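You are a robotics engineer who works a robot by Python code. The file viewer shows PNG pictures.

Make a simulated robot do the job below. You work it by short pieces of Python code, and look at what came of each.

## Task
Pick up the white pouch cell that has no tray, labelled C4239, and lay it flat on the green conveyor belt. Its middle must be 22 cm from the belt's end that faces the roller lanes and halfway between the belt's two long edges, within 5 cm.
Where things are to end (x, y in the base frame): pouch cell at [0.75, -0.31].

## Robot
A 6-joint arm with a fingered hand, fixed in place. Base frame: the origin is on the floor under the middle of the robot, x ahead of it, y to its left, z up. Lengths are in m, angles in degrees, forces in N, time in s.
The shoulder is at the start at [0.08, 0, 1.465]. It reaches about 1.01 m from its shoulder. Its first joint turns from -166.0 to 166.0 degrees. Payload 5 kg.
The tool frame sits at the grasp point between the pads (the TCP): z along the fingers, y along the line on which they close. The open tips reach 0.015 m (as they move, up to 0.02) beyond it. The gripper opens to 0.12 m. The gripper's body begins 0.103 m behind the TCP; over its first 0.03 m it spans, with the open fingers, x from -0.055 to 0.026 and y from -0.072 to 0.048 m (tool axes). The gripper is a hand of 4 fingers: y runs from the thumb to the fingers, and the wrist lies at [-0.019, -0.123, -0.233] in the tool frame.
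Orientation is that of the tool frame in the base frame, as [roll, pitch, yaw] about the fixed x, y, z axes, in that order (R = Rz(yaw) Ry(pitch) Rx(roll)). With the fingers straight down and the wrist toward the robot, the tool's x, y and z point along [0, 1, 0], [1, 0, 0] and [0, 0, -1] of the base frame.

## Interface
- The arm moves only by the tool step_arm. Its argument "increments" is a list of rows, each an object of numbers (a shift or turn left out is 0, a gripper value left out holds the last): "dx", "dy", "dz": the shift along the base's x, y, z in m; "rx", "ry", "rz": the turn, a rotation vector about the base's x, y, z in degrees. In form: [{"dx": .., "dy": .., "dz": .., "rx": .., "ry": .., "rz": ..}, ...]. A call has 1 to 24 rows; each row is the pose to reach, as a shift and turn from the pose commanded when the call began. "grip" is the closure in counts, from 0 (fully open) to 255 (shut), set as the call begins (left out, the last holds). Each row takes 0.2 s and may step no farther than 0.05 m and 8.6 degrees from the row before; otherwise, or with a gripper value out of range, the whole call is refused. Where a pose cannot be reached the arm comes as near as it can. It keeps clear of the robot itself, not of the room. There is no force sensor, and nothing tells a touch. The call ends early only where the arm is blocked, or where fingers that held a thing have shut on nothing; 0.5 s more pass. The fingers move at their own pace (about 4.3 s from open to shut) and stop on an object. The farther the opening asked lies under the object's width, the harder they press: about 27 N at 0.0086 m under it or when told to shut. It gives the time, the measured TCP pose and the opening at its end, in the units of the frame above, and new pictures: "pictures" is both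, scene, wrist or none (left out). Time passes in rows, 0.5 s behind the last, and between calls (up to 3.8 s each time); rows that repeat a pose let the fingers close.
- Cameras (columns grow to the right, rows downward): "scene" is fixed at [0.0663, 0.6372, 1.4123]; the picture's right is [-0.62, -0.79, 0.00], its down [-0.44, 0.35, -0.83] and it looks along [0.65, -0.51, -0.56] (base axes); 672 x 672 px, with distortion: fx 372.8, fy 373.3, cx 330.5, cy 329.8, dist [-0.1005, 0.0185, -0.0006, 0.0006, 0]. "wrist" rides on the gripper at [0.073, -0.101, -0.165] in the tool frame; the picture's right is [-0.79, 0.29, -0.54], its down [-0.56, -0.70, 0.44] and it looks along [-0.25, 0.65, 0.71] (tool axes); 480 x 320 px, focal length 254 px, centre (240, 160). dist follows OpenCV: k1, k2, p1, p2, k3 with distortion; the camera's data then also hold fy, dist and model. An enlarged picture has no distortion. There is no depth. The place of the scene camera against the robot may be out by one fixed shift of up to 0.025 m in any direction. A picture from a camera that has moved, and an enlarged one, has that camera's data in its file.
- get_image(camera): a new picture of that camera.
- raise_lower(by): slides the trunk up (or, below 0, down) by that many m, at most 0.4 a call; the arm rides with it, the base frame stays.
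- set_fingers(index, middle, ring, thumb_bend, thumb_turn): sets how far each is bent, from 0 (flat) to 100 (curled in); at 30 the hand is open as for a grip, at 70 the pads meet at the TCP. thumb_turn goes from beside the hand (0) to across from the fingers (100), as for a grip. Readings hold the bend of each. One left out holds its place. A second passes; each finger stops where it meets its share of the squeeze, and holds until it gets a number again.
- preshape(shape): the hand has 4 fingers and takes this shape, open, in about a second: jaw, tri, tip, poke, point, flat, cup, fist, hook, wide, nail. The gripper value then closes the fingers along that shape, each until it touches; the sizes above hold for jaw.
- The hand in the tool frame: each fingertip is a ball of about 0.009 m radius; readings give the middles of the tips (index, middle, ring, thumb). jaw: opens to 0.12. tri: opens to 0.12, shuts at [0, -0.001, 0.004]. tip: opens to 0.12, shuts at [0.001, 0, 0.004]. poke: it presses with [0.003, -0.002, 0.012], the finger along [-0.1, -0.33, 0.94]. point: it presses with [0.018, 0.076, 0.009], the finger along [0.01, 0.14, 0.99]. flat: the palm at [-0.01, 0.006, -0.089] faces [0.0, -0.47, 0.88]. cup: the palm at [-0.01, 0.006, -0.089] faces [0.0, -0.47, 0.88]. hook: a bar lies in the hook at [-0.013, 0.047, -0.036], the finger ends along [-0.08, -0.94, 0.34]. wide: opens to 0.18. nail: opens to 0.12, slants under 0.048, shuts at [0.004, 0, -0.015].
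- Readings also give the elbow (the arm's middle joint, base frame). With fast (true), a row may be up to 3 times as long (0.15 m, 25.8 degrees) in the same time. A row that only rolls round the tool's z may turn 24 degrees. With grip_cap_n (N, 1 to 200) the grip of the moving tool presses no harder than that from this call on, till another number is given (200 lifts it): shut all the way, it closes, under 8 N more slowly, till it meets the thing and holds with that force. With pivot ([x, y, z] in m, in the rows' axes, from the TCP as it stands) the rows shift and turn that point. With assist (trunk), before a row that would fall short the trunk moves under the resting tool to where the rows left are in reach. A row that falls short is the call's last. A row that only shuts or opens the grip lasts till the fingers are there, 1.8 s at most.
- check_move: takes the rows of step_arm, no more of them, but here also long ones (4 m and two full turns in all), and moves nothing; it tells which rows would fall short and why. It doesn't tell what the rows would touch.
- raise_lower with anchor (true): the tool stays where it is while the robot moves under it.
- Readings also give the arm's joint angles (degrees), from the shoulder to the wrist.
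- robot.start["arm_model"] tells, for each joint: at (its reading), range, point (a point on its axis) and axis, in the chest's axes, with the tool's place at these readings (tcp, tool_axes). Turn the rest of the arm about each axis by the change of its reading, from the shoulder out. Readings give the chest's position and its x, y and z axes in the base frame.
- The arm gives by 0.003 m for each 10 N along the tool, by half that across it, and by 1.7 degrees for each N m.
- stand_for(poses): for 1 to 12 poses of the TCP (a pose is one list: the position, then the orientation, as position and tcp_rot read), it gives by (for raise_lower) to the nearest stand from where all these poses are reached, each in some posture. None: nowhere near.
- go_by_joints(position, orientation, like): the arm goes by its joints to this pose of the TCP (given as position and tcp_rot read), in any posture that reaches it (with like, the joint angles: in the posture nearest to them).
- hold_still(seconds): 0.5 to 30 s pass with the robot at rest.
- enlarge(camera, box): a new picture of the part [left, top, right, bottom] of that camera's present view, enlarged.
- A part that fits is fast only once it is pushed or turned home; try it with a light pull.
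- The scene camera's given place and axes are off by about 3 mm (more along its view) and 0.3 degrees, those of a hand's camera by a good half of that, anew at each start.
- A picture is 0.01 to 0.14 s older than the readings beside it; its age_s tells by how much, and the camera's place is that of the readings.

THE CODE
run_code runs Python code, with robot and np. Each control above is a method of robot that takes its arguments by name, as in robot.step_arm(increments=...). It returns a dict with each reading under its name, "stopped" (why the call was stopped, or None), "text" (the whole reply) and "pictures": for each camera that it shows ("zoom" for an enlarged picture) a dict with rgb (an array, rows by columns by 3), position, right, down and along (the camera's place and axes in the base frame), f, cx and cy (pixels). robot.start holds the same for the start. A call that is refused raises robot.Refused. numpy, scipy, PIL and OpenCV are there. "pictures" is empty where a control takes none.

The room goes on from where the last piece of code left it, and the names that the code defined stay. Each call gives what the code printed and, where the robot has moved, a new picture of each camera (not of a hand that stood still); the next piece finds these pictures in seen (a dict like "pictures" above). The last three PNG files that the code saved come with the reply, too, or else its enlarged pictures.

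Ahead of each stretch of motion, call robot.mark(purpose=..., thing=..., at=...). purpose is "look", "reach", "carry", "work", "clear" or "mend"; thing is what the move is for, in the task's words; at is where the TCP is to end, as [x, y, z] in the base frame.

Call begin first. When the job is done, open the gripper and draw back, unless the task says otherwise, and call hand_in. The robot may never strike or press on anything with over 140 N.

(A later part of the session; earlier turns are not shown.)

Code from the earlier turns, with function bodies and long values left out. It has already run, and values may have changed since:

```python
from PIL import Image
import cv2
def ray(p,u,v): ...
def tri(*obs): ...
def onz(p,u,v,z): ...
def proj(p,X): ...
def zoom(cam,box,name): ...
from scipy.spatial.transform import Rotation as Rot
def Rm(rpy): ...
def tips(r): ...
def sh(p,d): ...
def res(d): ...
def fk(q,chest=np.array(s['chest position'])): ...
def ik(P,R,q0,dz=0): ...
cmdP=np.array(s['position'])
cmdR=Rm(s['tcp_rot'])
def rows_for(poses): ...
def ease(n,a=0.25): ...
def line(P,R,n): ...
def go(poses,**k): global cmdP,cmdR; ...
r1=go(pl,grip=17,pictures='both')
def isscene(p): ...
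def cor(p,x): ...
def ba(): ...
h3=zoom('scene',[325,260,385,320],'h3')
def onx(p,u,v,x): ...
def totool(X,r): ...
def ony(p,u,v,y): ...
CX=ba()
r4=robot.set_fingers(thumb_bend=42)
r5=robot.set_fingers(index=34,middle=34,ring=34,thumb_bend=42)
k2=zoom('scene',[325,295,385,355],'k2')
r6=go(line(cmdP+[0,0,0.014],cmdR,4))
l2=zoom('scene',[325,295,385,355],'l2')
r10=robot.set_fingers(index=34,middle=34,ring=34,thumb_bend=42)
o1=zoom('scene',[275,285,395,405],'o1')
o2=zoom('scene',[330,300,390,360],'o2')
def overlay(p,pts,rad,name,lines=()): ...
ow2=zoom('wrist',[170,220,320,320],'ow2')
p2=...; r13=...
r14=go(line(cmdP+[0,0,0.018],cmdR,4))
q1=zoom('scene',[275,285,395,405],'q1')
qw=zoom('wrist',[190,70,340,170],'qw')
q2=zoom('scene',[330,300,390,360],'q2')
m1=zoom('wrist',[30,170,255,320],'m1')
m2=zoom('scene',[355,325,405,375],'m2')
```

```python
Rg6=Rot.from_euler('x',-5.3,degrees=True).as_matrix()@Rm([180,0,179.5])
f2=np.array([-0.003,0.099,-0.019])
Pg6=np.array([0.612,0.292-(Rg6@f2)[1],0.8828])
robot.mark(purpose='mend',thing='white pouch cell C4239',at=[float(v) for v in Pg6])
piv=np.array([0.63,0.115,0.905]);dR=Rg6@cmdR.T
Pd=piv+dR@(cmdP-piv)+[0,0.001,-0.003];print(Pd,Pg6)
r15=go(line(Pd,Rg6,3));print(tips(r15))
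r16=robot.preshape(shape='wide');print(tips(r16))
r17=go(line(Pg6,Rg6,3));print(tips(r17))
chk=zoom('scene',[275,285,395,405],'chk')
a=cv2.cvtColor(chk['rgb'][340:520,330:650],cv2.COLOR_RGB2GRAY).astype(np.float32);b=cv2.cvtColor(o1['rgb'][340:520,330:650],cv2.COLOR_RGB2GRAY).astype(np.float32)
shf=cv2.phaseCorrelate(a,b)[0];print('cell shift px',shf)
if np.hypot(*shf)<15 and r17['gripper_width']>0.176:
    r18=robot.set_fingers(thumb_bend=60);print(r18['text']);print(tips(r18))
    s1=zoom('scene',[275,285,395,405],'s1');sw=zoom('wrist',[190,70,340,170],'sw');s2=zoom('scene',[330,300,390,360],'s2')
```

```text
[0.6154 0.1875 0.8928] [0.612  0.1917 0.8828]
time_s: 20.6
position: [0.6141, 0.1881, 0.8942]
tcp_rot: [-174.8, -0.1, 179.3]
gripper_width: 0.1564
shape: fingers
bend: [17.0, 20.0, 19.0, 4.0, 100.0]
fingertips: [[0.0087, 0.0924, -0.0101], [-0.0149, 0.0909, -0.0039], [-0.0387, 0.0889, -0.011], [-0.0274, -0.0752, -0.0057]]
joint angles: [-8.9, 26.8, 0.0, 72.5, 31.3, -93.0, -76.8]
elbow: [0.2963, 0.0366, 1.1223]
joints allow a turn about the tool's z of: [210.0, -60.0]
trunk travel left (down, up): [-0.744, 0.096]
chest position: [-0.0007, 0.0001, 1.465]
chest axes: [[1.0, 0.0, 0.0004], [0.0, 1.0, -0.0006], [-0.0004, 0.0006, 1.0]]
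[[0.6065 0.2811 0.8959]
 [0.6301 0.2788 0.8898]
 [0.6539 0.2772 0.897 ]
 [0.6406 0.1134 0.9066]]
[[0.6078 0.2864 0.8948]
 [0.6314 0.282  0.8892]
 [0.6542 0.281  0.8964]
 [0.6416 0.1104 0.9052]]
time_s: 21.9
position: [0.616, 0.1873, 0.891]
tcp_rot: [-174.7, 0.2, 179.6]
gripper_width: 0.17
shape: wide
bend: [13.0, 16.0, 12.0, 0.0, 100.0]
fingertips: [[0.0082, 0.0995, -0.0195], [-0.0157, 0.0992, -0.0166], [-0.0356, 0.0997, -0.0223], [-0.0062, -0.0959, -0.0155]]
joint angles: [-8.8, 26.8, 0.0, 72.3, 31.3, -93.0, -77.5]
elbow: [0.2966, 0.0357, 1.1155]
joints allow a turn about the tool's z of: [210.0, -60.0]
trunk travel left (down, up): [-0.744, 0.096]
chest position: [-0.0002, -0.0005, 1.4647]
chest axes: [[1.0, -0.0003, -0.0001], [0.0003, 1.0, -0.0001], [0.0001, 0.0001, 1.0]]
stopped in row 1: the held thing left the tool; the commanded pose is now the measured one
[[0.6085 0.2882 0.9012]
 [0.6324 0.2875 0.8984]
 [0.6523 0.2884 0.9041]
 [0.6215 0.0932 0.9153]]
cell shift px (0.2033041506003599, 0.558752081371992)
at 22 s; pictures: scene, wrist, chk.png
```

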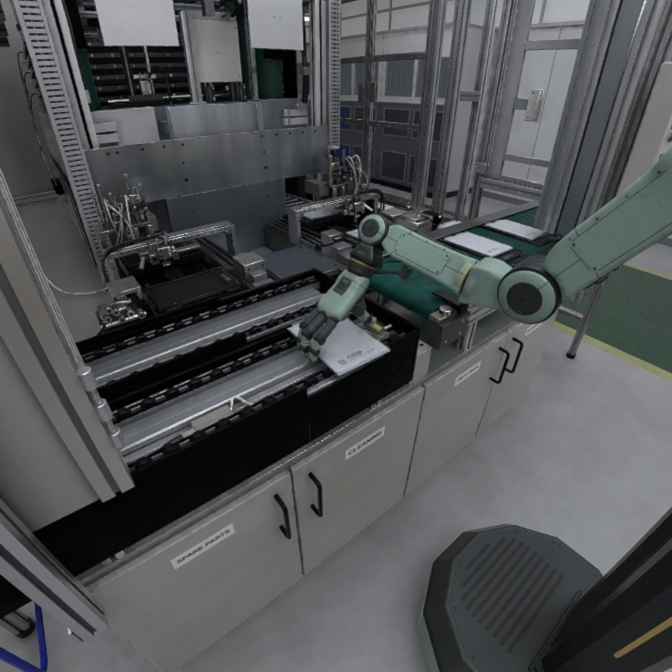

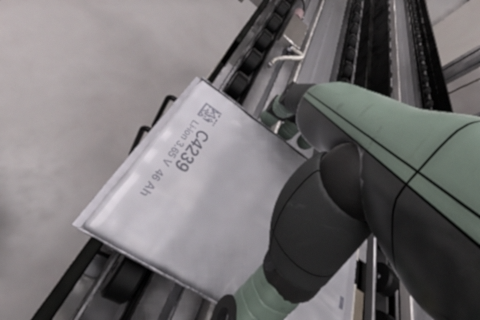

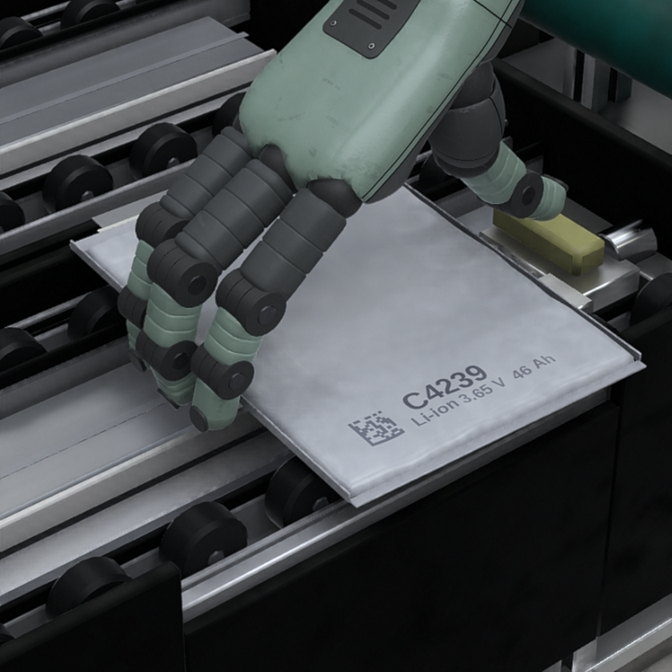

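```python
cmdP=np.array(r17['position']);cmdR=Rm(r17['tcp_rot'])
t1=zoom('scene',[275,285,395,405],'t1');tw=zoom('wrist',[190,70,340,170],'tw');m1=zoom('wrist',[30,170,255,320],'m1')
print(robot.get_image(camera='wrist')['text'])
print('NL',onz(cor(t1,CX),357,506,.896),'NR',onz(cor(t1,CX),647,366,.8955),'FL',onz(cor(t1,CX),69,243,.905))
```

```text
taken
NL [0.5308 0.2758 0.896 ] NR [0.5255 0.1257 0.8955] FL [0.7391 0.2717 0.905 ]
at 22 s; pictures: t1.png, tw.png, m1.png
```

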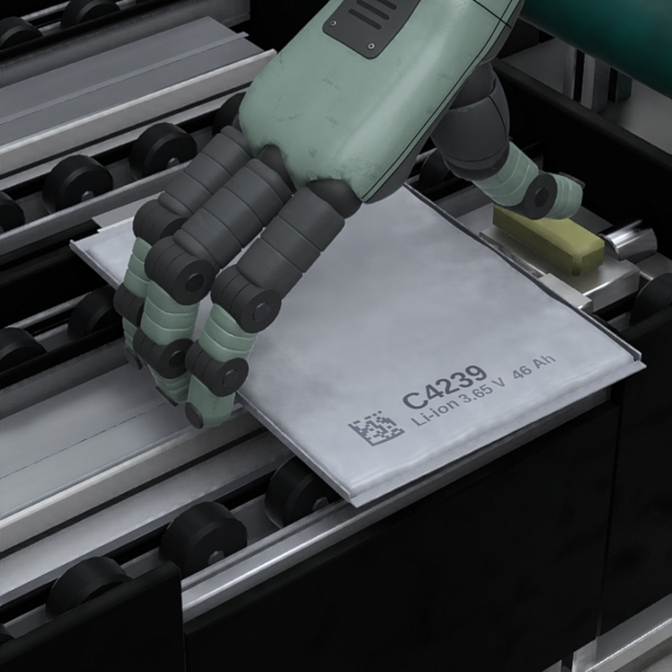

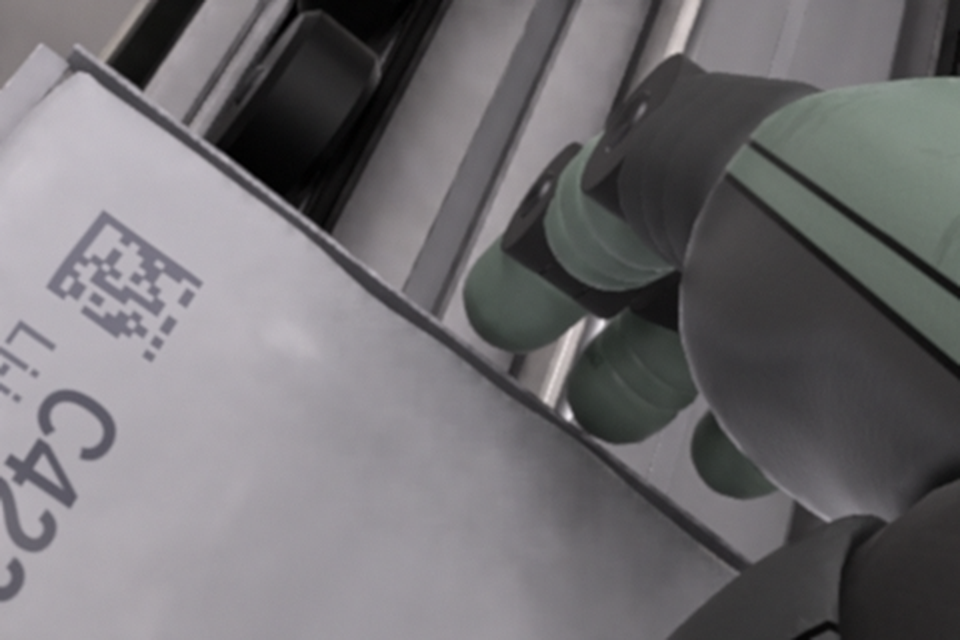

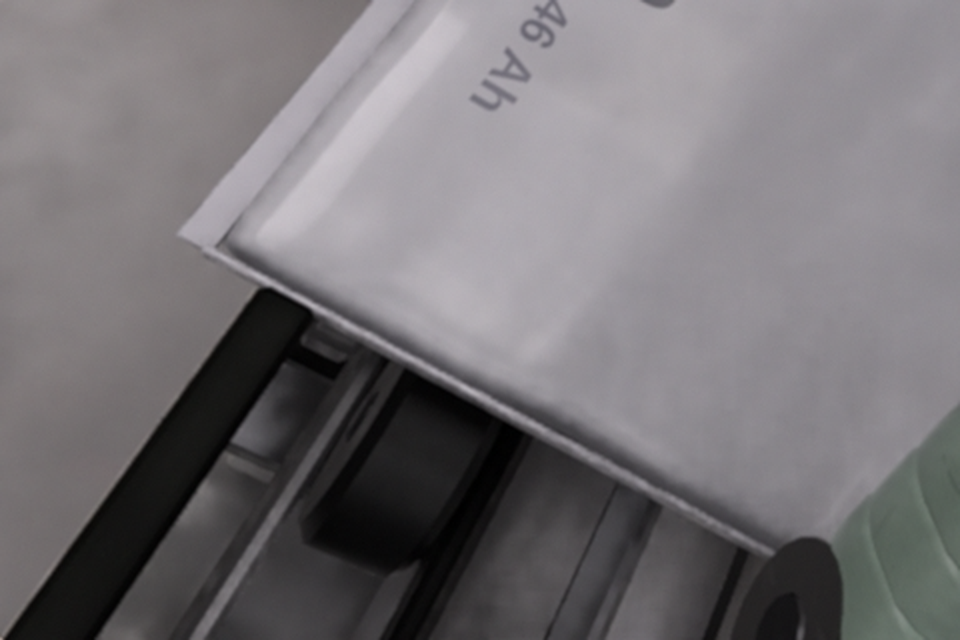

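```python
Rg7=Rot.from_euler('z',-3,degrees=True).as_matrix()@Rot.from_euler('x',-5.2,degrees=True).as_matrix()@Rm([180,0,180])
f2=np.array([-0.014,0.099,-0.019])
Pg7=np.array([0.6132,0.2848-(Rg7@f2)[1],0.8822])
robot.mark(purpose='mend',thing='white pouch cell C4239',at=[float(v) for v in Pg7])
r19=go(line(Pg7,Rg7,3));print(tips(r19))
if not r19['stopped']:
    r20=robot.set_fingers(thumb_bend=60);print(r20['text']);print(tips(r20))
    s1=zoom('scene',[275,285,395,405],'s1');sw=zoom('wrist',[190,70,340,170],'sw');s2=zoom('scene',[330,300,390,360],'s2')
```

```text
time_s: 23.2
position: [0.6132, 0.1847, 0.8825]
tcp_rot: [-174.5, 0.0, 176.9]
gripper_width: 0.1792
shape: wide
bend: [14.0, 15.0, 12.0, 0.0, 100.0]
fingertips: [[0.0076, 0.099, -0.0195], [-0.0148, 0.0999, -0.0179], [-0.0356, 0.0997, -0.0223], [-0.0014, -0.0985, -0.019]]
joint angles: [-8.7, 25.6, 0.0, 72.9, 30.9, -91.1, -75.5]
elbow: [0.2855, 0.0327, 1.1159]
joints allow a turn about the tool's z of: [200.0, -60.0]
trunk travel left (down, up): [-0.744, 0.096]
chest position: [-0.0003, -0.0006, 1.4647]
chest axes: [[1.0, 0.0, -0.0001], [0.0, 1.0, 0.0], [0.0001, 0.0, 1.0]]
[[0.611  0.2854 0.8924]
 [0.6334 0.2849 0.8907]
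 [0.6542 0.284  0.8951]
 [0.6094 0.0885 0.9109]]
time_s: 24.4
position: [0.6119, 0.1844, 0.8849]
tcp_rot: [-173.8, 0.3, 176.8]
gripper_width: 0.1591
shape: fingers
bend: [9.0, 12.0, 8.0, 10.0, 100.0]
fingertips: [[0.0081, 0.1047, -0.0236], [-0.0152, 0.1055, -0.0218], [-0.0351, 0.1065, -0.0273], [-0.0193, -0.0649, -0.0008]]
joint angles: [-9.0, 25.5, 0.0, 73.7, 30.0, -91.4, -74.9]
elbow: [0.289, 0.0326, 1.1145]
trunk travel left (down, up): [-0.744, 0.096]
chest position: [-0.0011, -0.0015, 1.4647]
chest axes: [[1.0, -0.0001, 0.0009], [0.0001, 1.0, 0.0003], [-0.0009, -0.0003, 1.0]]
[[0.6097 0.2913 0.897 ]
 [0.633  0.2906 0.8953]
 [0.6529 0.2911 0.9007]
 [0.6275 0.119  0.8928]]
at 24 s; pictures: scene, wrist, s1.png, sw.png, s2.png
```

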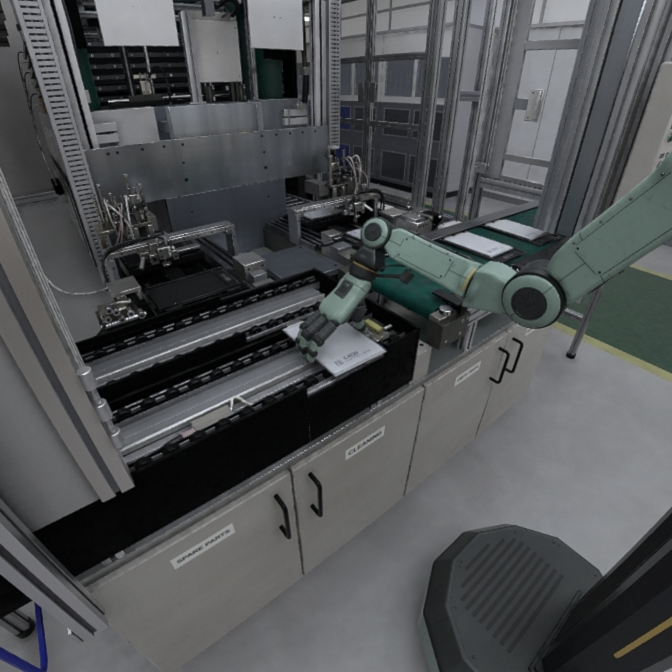

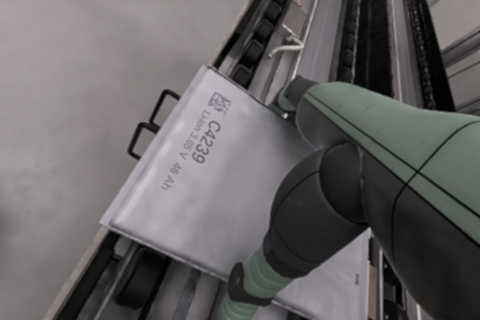

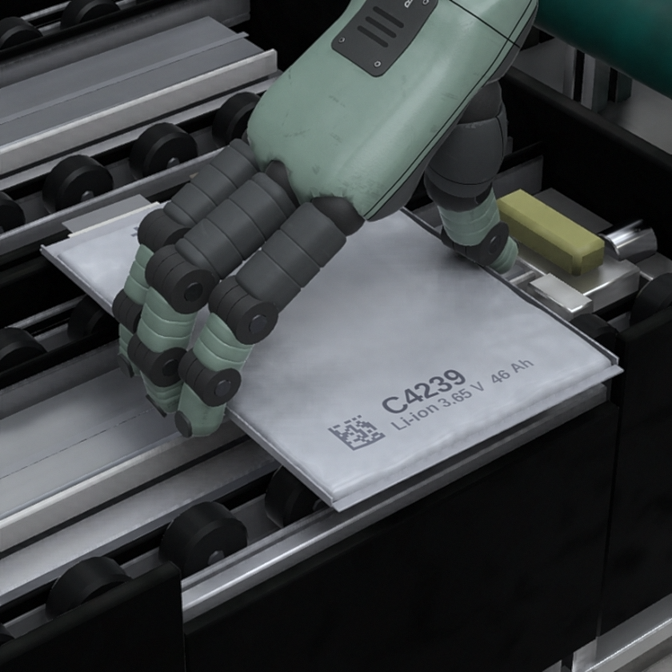

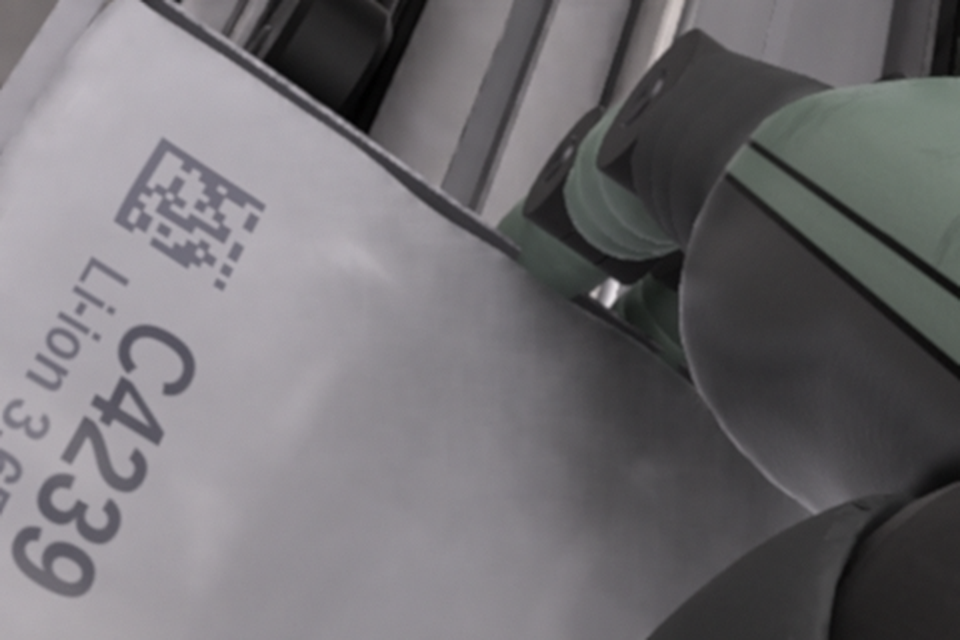

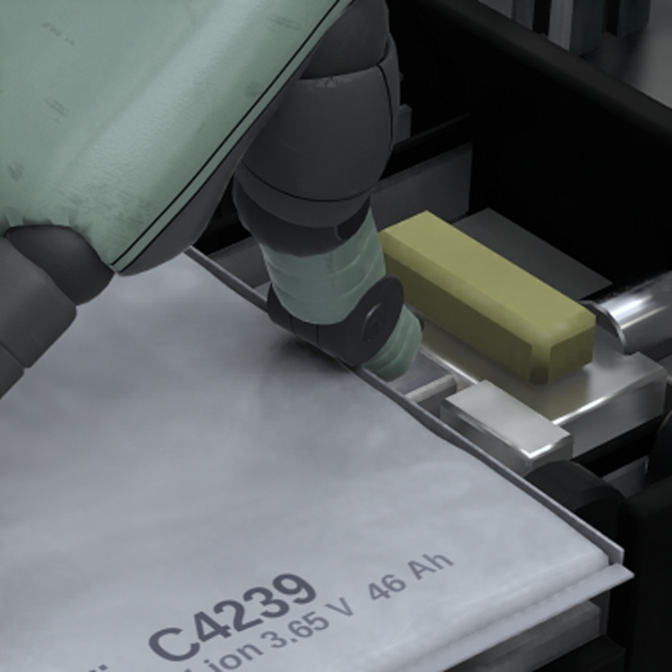

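```python
def slope(p,uv,r):
    t=tips(r)[3];o,d=ray(cor(p,CX),*uv);b=(t-o)@d;h=np.linalg.norm(t-o-b*d);X=o+d*(b-np.sqrt(0.0275**2-h*h));v=t-X
    return v,np.degrees(np.arctan2(-v[1],-v[2])).round(1)
print(slope(s2,(375,322),r20))
robot.mark(purpose='carry',thing='white pouch cell C4239',at=[0.725,-0.293,0.89])
r21=go(line(cmdP+[0,0,0.016],cmdR,4));print(tips(r21))
u1=zoom('scene',[275,285,395,405],'u1');uw=zoom('wrist',[190,70,340,170],'uw');u2=zoom('scene',[330,300,390,360],'u2')
```

```text
(array([ 0.0143, -0.013 , -0.0196]), np.float64(33.5))
time_s: 25.7
position: [0.6107, 0.186, 0.8983]
tcp_rot: [-173.9, 0.1, 177.1]
gripper_width: 0.1494
shape: fingers
bend: [11.0, 13.0, 9.0, 12.0, 100.0]
fingertips: [[0.0084, 0.1035, -0.0221], [-0.0143, 0.1047, -0.0206], [-0.0351, 0.1039, -0.0265], [-0.0162, -0.0588, 0.0018]]
joint angles: [-9.0, 25.7, 0.0, 75.5, 30.3, -93.6, -74.1]
elbow: [0.2868, 0.0325, 1.1165]
joints allow a turn about the tool's z of: [210.0, -60.0]
trunk travel left (down, up): [-0.744, 0.096]
chest position: [0.0003, 0.0004, 1.4652]
chest axes: [[1.0, 0.0001, 0.0001], [-0.0001, 1.0, -0.0002], [-0.0001, 0.0002, 1.0]]
[[0.6076 0.2916 0.9093]
 [0.6303 0.2914 0.9077]
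 [0.6511 0.2902 0.9137]
 [0.6239 0.1266 0.9028]]
at 26 s; pictures: scene, wrist, u1.png, uw.png, u2.png
```

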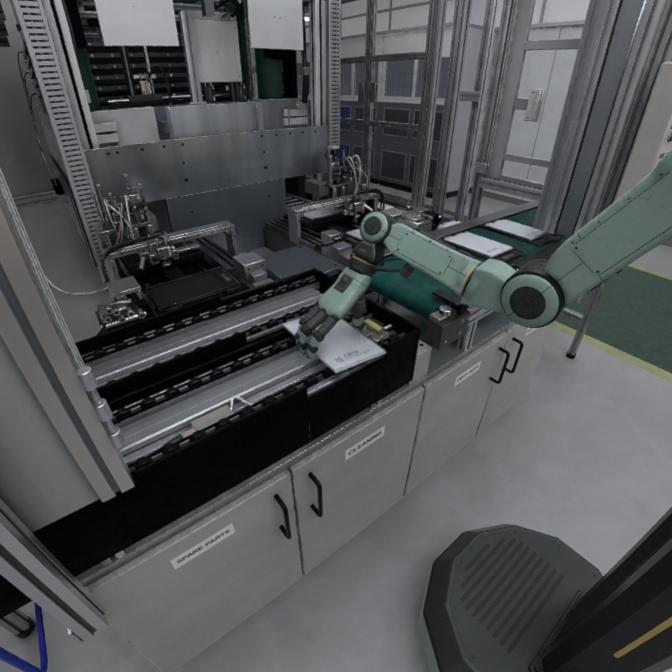

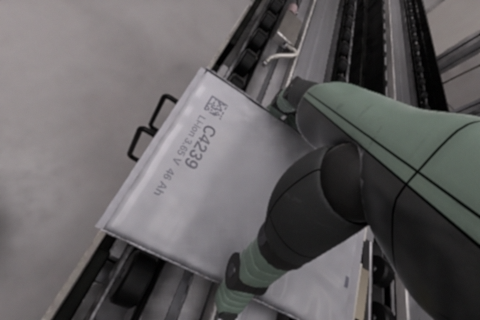

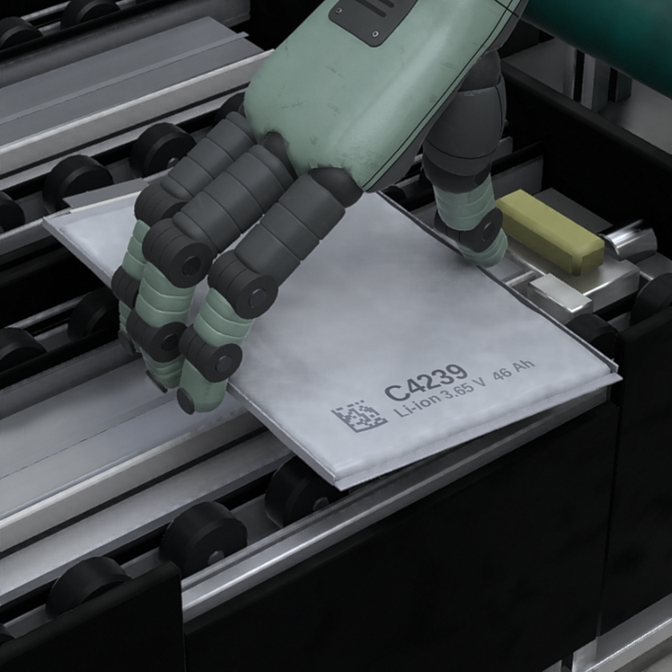

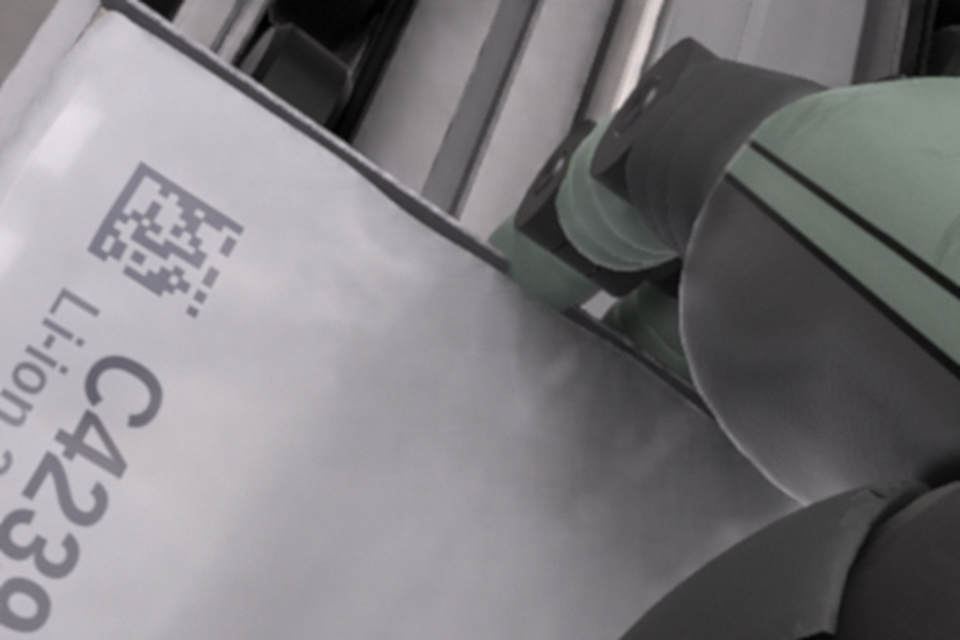

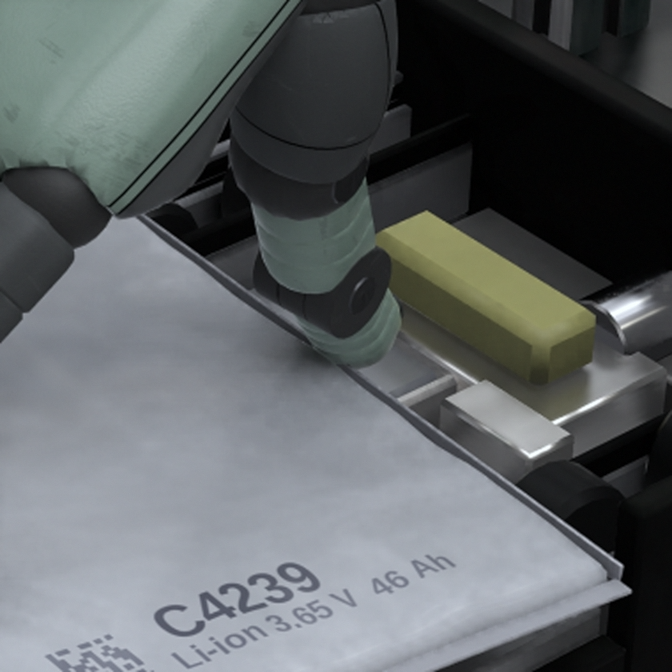

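```python
robot.mark(purpose='mend',thing='white pouch cell C4239',at=[0.613,0.19,0.882])
piv=np.array([0.625,0.127,0.903]);ax=Rot.from_euler('z',-3,degrees=True).apply([1,0,0]);dR=Rot.from_rotvec(ax*-4.0,degrees=True).as_matrix()
r22=go(line(piv+dR@(cmdP-piv)+[0,0,-0.001],dR@cmdR,3));print(tips(r22))
r23=robot.set_fingers(thumb_bend=23);print(r23['text']);print(tips(r23))
v1=zoom('scene',[275,285,395,405],'v1');vw=zoom('wrist',[190,70,340,170],'vw');v2=zoom('scene',[330,300,390,360],'v2')
```

```text
time_s: 26.6
position: [0.6105, 0.1843, 0.8971]
tcp_rot: [-170.0, 0.2, 176.7]
gripper_width: 0.1485
shape: fingers
bend: [11.0, 13.0, 9.0, 11.0, 100.0]
fingertips: [[0.0084, 0.1035, -0.0221], [-0.0143, 0.1047, -0.0206], [-0.0351, 0.1039, -0.0265], [-0.0191, -0.0571, 0.002]]
joint angles: [-10.6, 26.4, 0.0, 75.1, 26.2, -94.0, -72.5]
elbow: [0.2933, 0.0382, 1.1171]
joints allow a turn about the tool's z of: [200.0, -60.0]
trunk travel left (down, up): [-0.744, 0.096]
chest position: [-0.0026, -0.0007, 1.465]
chest axes: [[1.0, 0.0001, 0.0011], [-0.0001, 1.0, 0.0], [-0.0011, 0.0, 1.0]]
[[0.6082 0.2904 0.9009]
 [0.6309 0.29   0.8993]
 [0.6517 0.289  0.9053]
 [0.6263 0.1267 0.9051]]
time_s: 27.9
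position: [0.6129, 0.185, 0.8937]
tcp_rot: [-170.7, -0.3, 177.0]
gripper_width: 0.154
shape: fingers
bend: [13.0, 15.0, 11.0, 20.0, 100.0]
fingertips: [[0.0059, 0.0986, -0.0197], [-0.0162, 0.1001, -0.0191], [-0.0376, 0.1013, -0.0234], [-0.0252, -0.0667, -0.002]]
joint angles: [-10.3, 26.5, 0.0, 74.4, 27.0, -93.7, -73.2]
elbow: [0.294, 0.0405, 1.119]
trunk travel left (down, up): [-0.744, 0.096]
chest position: [-0.0006, -0.0005, 1.4648]
chest axes: [[1.0, -0.0001, 0.0], [0.0001, 1.0, -0.0001], [0.0, 0.0001, 1.0]]
[[0.6123 0.2857 0.8972]
 [0.6344 0.2859 0.8963]
 [0.6559 0.2866 0.9002]
 [0.6347 0.1183 0.9063]]
at 28 s; pictures: scene, wrist, v1.png, vw.png, v2.png
```

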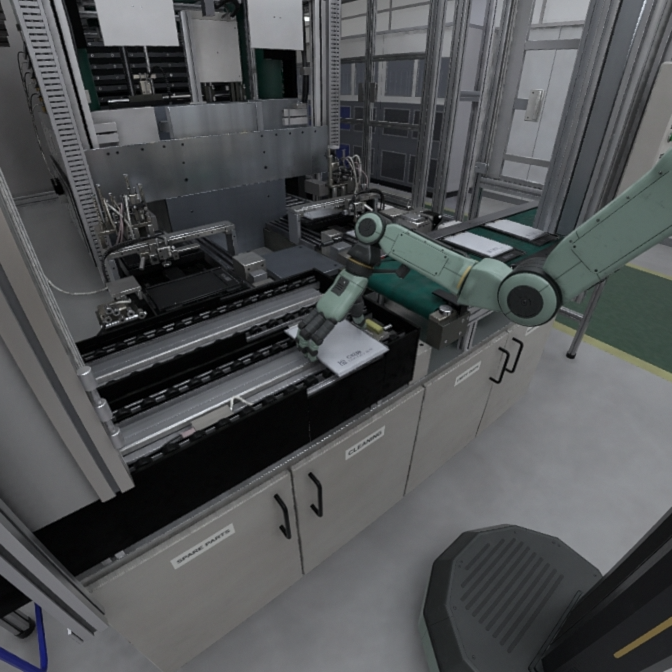

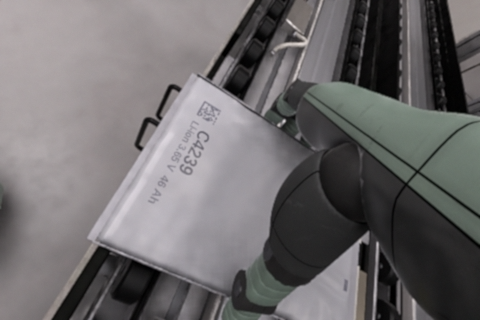

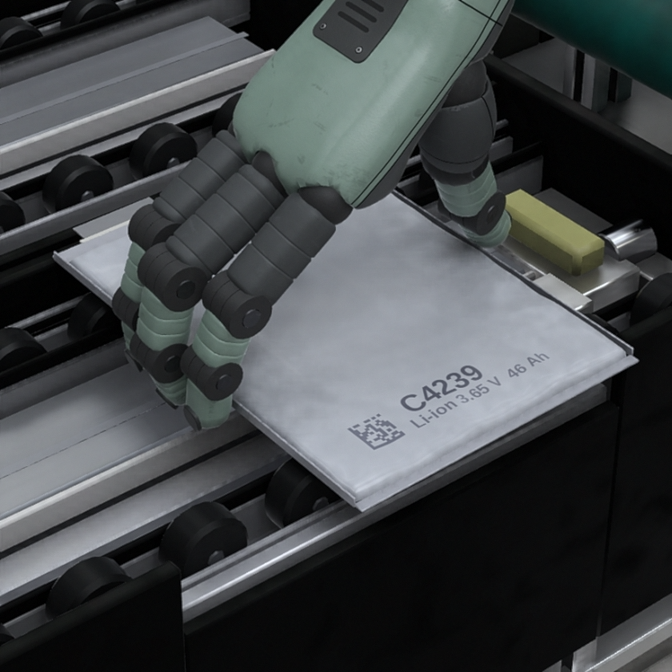

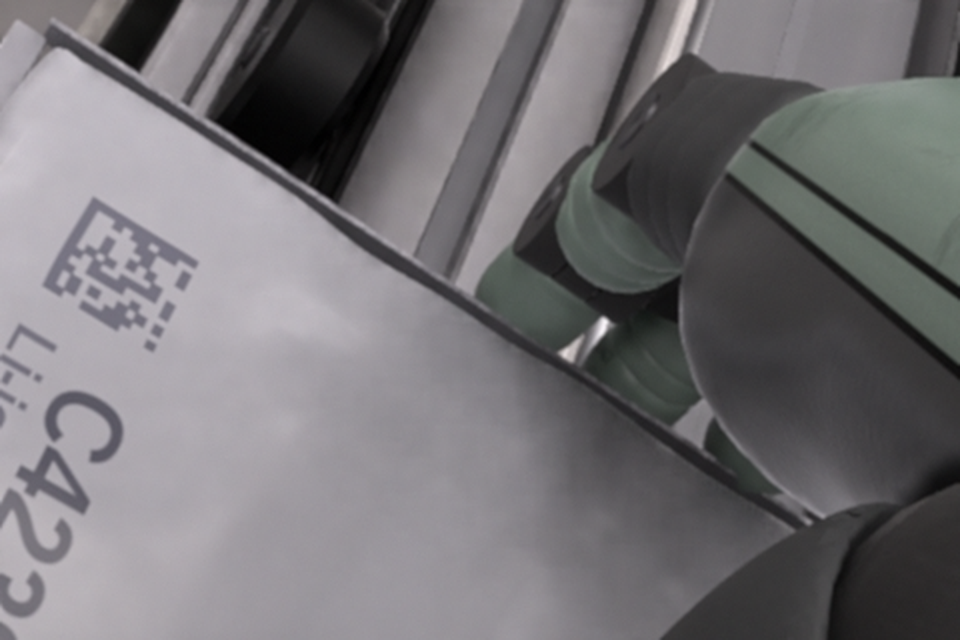

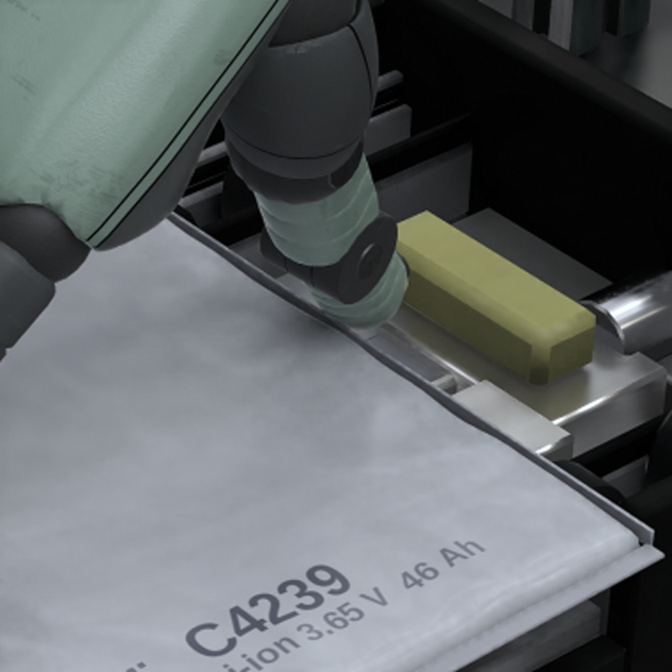

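```python
def go(poses,**k):
    global cmdP,cmdR
    r=robot.step_arm(increments=rows_for(poses),**k);cmdP=np.array(poses[-1][0]);cmdR=poses[-1][1]
    if r['stopped']: cmdP=np.array(r['position']);cmdR=Rm(r['tcp_rot'])
    show(r);return r
def show(r):
    print('t',r['time_s'],r['position'],r['tcp_rot'],'w',r['gripper_width'],r['bend'],'chest',r['chest position'],'stopped',r['stopped']);print(r['fingertips']);print(tips(r))
print(slope(v2,(372,265),r23))
Pg8=Pg7+[0,0.003,-0.0005];Rg8=Rg7
robot.mark(purpose='mend',thing='white pouch cell C4239',at=[float(v) for v in Pg8])
r24=robot.preshape(shape='wide');show(r24)
r25=go(line(Pg8,Rg8,3))
if r25['stopped']: r25=go(line(Pg8,Rg8,3))
r26=robot.set_fingers(thumb_bend=30);show(r26)
x1=zoom('scene',[330,300,390,360],'x1')
r27=robot.set_fingers(thumb_bend=100);show(r27)
x2=zoom('scene',[330,300,390,360],'x2');x3=zoom('scene',[275,285,395,405],'x3')
```

```text
(array([ 0.0173, -0.0116, -0.0179]), np.float64(33.0))
t 28.8 [0.6129, 0.1851, 0.8934] [-170.8, -0.2, 176.9] w 0.1735 [14.0, 15.0, 11.0, 13.0, 100.0] chest [-0.0005, -0.0003, 1.4648] stopped None
[[0.0059, 0.0986, -0.0197], [-0.0162, 0.1001, -0.0191], [-0.0369, 0.1007, -0.0251], [-0.0231, -0.0693, -0.0053]]
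[[0.6125 0.2858 0.8971]
 [0.6346 0.2859 0.8962]
 [0.6554 0.2864 0.9019]
 [0.6324 0.1164 0.9096]]
t 29.2 [0.612, 0.186, 0.8904] [-172.0, -0.1, 176.8] w 0.1738 [14.0, 15.0, 11.0, 13.0, 100.0] chest [-0.0006, -0.0007, 1.4648] stopped stopped in row 1: the held thing left the tool; the commanded pose is now the measured one
[[0.0059, 0.0986, -0.0197], [-0.0162, 0.1001, -0.0191], [-0.0369, 0.1007, -0.0251], [-0.0247, -0.0698, -0.0053]]
[[0.6117 0.2866 0.8962]
 [0.6339 0.2867 0.8954]
 [0.6546 0.287  0.9012]
 [0.6329 0.1163 0.9053]]
t 30.3 [0.615, 0.1876, 0.8844] [-174.3, 0.4, 177.1] w 0.1739 [14.0, 15.0, 11.0, 13.0, 100.0] chest [0.0002, -0.0008, 1.466] stopped None
[[0.0059, 0.0986, -0.0197], [-0.0162, 0.1001, -0.0191], [-0.0369, 0.1007, -0.0251], [-0.0234, -0.0741, -0.0063]]
[[0.6141 0.2878 0.8942]
 [0.6363 0.2882 0.8936]
 [0.6569 0.2883 0.8996]
 [0.6346 0.1134 0.8982]]
t 31.3 [0.6134, 0.1873, 0.8834] [-174.5, 0.2, 176.8] w 0.1613 [13.0, 15.0, 11.0, 17.0, 100.0] chest [0.0003, -0.0009, 1.466] stopped None
[[0.006, 0.1002, -0.021], [-0.0159, 0.0998, -0.0205], [-0.0369, 0.1007, -0.0251], [-0.0257, -0.0733, -0.0046]]
[[0.613  0.2892 0.8947]
 [0.6349 0.2876 0.8943]
 [0.6559 0.2877 0.8989]
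 [0.635  0.1135 0.8951]]
t 32.5 [0.6146, 0.1872, 0.8848] [-173.9, 0.4, 176.9] w 0.159 [10.0, 13.0, 9.0, 10.0, 100.0] chest [0.0001, -0.0008, 1.466] stopped None
[[0.006, 0.1039, -0.0234], [-0.0153, 0.104, -0.021], [-0.0366, 0.1043, -0.0266], [-0.0237, -0.066, -0.002]]
[[0.6142 0.2932 0.897 ]
 [0.6355 0.2919 0.8947]
 [0.6568 0.2916 0.9004]
 [0.6347 0.1206 0.894 ]]
at 33 s; pictures: scene, wrist, x1.png, x2.png, x3.png
```

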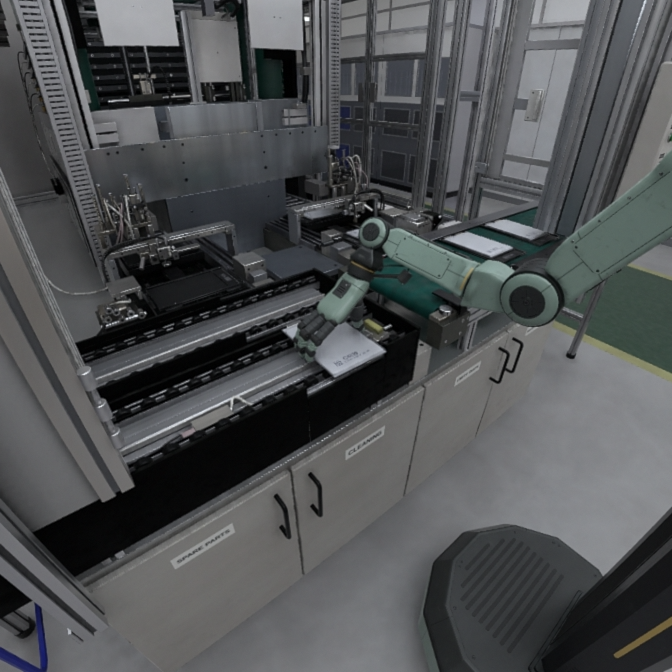

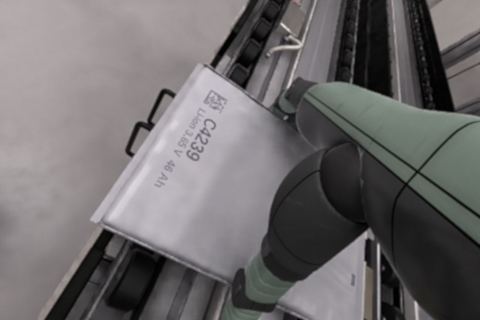

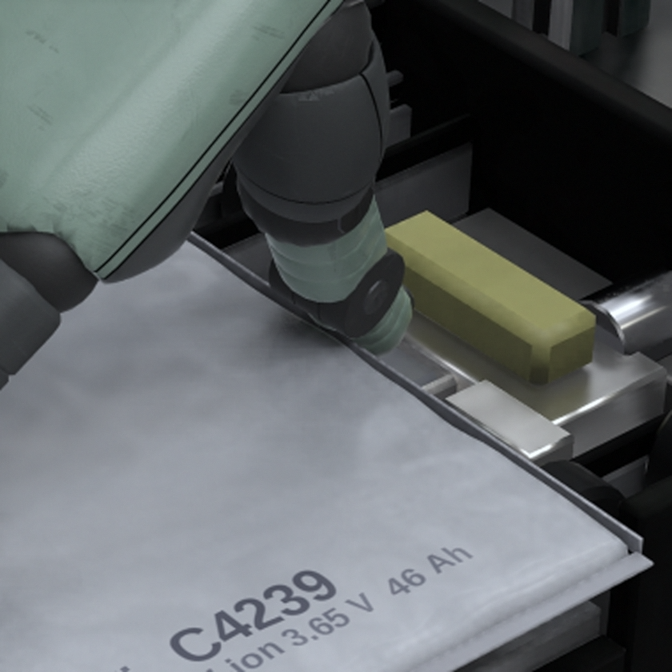

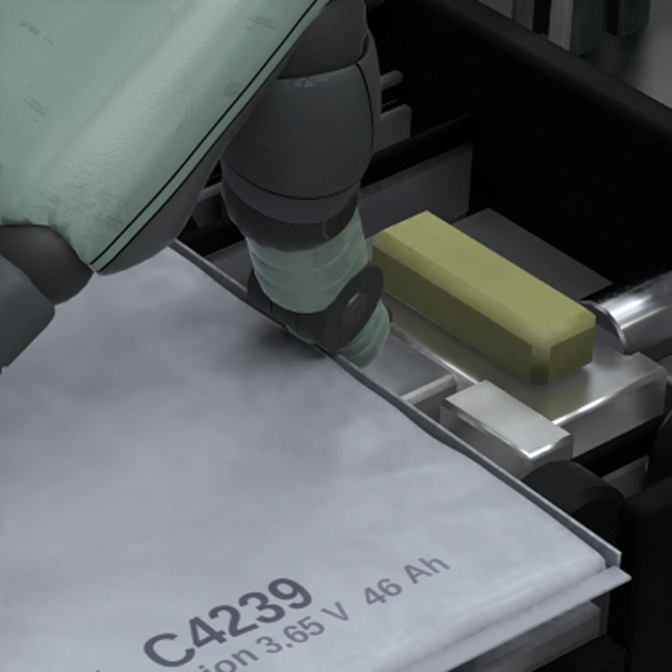

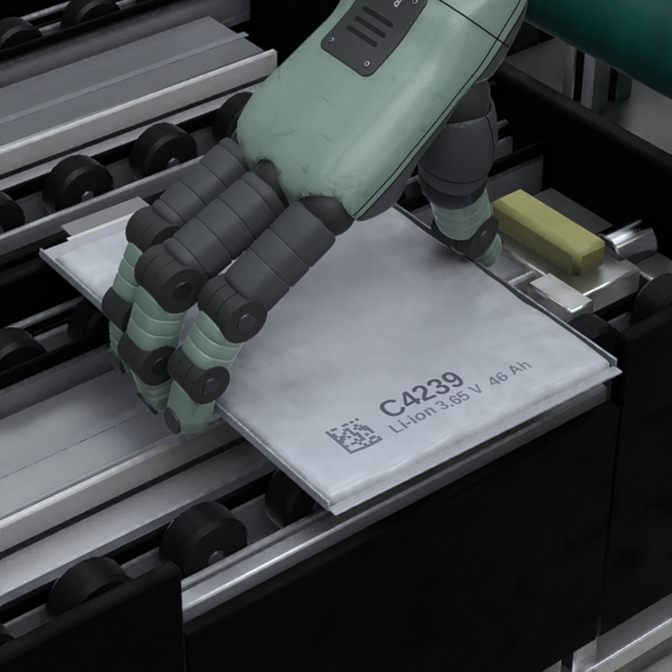

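```python
print(slope(x1,(377,293),r26),slope(x2,(357,309),r27))
r28=robot.set_fingers(index=34,thumb_bend=42);show(r28)
y2=zoom('scene',[330,300,390,360],'y2');y3=zoom('scene',[275,285,395,405],'y3');yw=zoom('wrist',[170,220,320,320],'yw')
```

```text
(array([ 0.0154, -0.0124, -0.0191]), np.float64(32.9)) (array([ 0.0159, -0.0117, -0.0191]), np.float64(31.5))
t 33.4 [0.6138, 0.1888, 0.8827] [-174.7, 0.0, 177.5] w 0.1636 [11.0, 15.0, 11.0, 28.0, 100.0] chest [-0.0009, -0.0001, 1.4651] stopped None
[[0.0102, 0.1024, -0.0185], [-0.0161, 0.1012, -0.0185], [-0.0381, 0.1005, -0.0242], [-0.0287, -0.0715, -0.0049]]
[[0.6081 0.2928 0.8917]
 [0.6344 0.2905 0.8918]
 [0.6563 0.2893 0.8975]
 [0.6394 0.1169 0.8942]]
at 33 s; pictures: scene, wrist, y2.png, y3.png, yw.png
```

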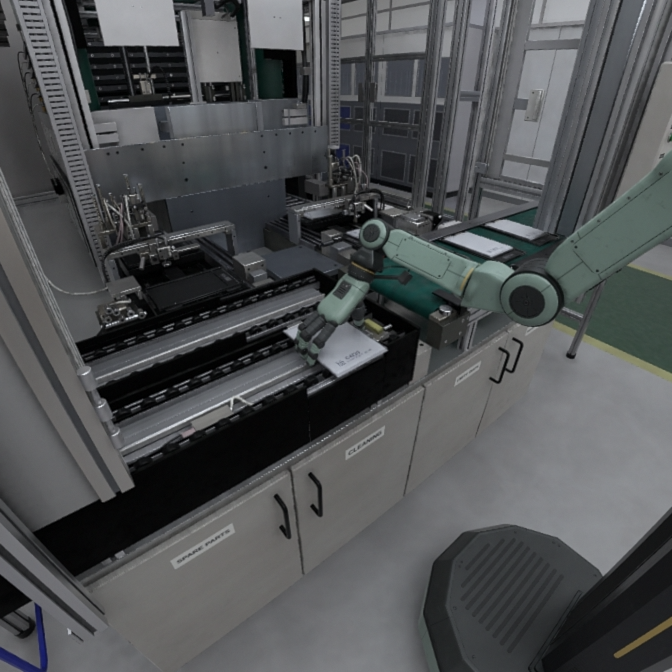

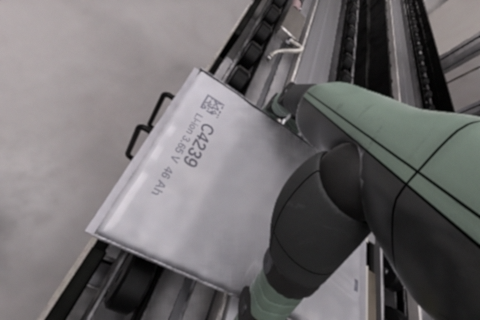

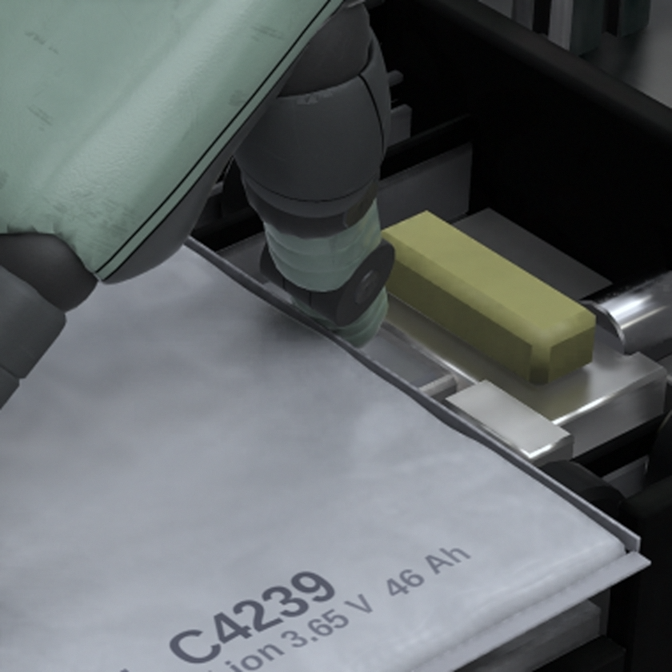

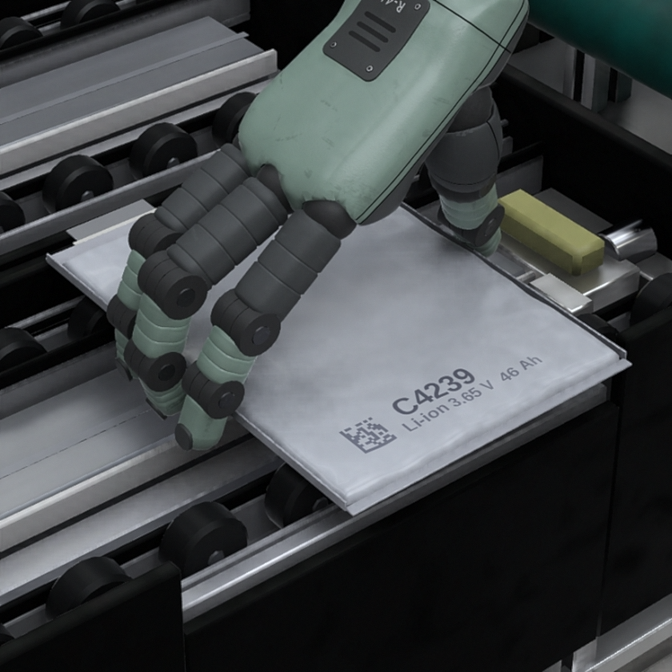

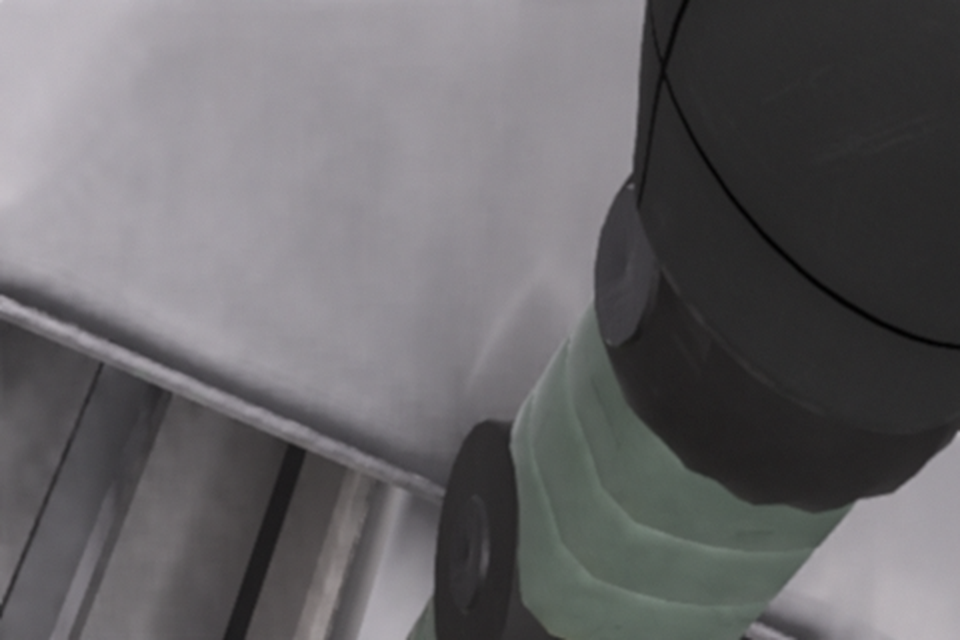

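```python
def wristcam_at(p,r_from,r_to):
    A=Rm(r_to['tcp_rot'])@Rm(r_from['tcp_rot']).T;q=dict(p)
    q['position']=np.array(r_to['position'])+A@(np.array(p['position'])-np.array(r_from['position']))
    for k in('right','down','along'): q[k]=A@np.array(p[k])
    return q
def thumb(n,r,sc,wr,mcp,ip):
    M,e1=tri((cor(sc,CX),*mcp[0]),(cor(wr,CX),*mcp[1]));I,e2=tri((cor(sc,CX),*ip[0]),(cor(wr,CX),*ip[1]))
    M=totool(M,r);I=totool(I,r);T=np.array(r['fingertips'][3]);a=I-M;b=T-I
    print(n,'M',M,'I',I,'T',T,e1[0],e2[0],'prox',np.degrees(np.arctan2(-a[1],a[2])).round(0),np.linalg.norm(a).round(4),'dist',np.degrees(np.arctan2(-b[1],b[2])).round(0),np.linalg.norm(b).round(4))
thumb('r6',r6,l2,wristcam_at(yw,r28,r6),((332,165),(612,222)),((361,244),(413,508)))
thumb('r10',r10,o2,ow2,((345,170),(637,250)),((384,250),(425,575)))
thumb('r28',r28,y2,yw,((360,205),(625,268)),((368,285),(468,553)))
ims=[k2,l2,o2,p2,q2,s2,u2,v2,x1,x2,y2];nm=['r5','r6','r10','r13','r14','r20','r21','r23','r26','r27','r28']
tiles=[]
for p,n in zip(ims,nm):
    t=np.clip((p['rgb'][40:400,190:450]/255.)**0.6*255,0,255).astype(np.uint8).copy();cv2.putText(t,n,(5,20),0,0.7,(255,255,0),2);tiles.append(t)
tiles.append(np.zeros_like(tiles[0]))
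Image.fromarray(np.vstack([np.hstack(tiles[i:i+4]) for i in(0,4,8)])).save('col.png')
```

```text
r6 M [ 0.0046 -0.0489 -0.0593] I [-0.0055 -0.0641 -0.0246] T [-0.0205 -0.0648 -0.0005] 0.0008 0.0002 prox 24.0 0.0392 dist 2.0 0.0284
r10 M [ 0.002  -0.0504 -0.062 ] I [-0.007  -0.0693 -0.0279] T [-0.0225 -0.0766 -0.0045] 0.0 0.0002 prox 29.0 0.04 dist 17.0 0.0289
r28 M [ 0.0031 -0.0523 -0.0615] I [-0.0116 -0.0655 -0.0259] T [-0.0287 -0.0715 -0.0049] 0.0 0.0001 prox 20.0 0.0408 dist 16.0 0.0277
at 33 s; pictures: col.png
```

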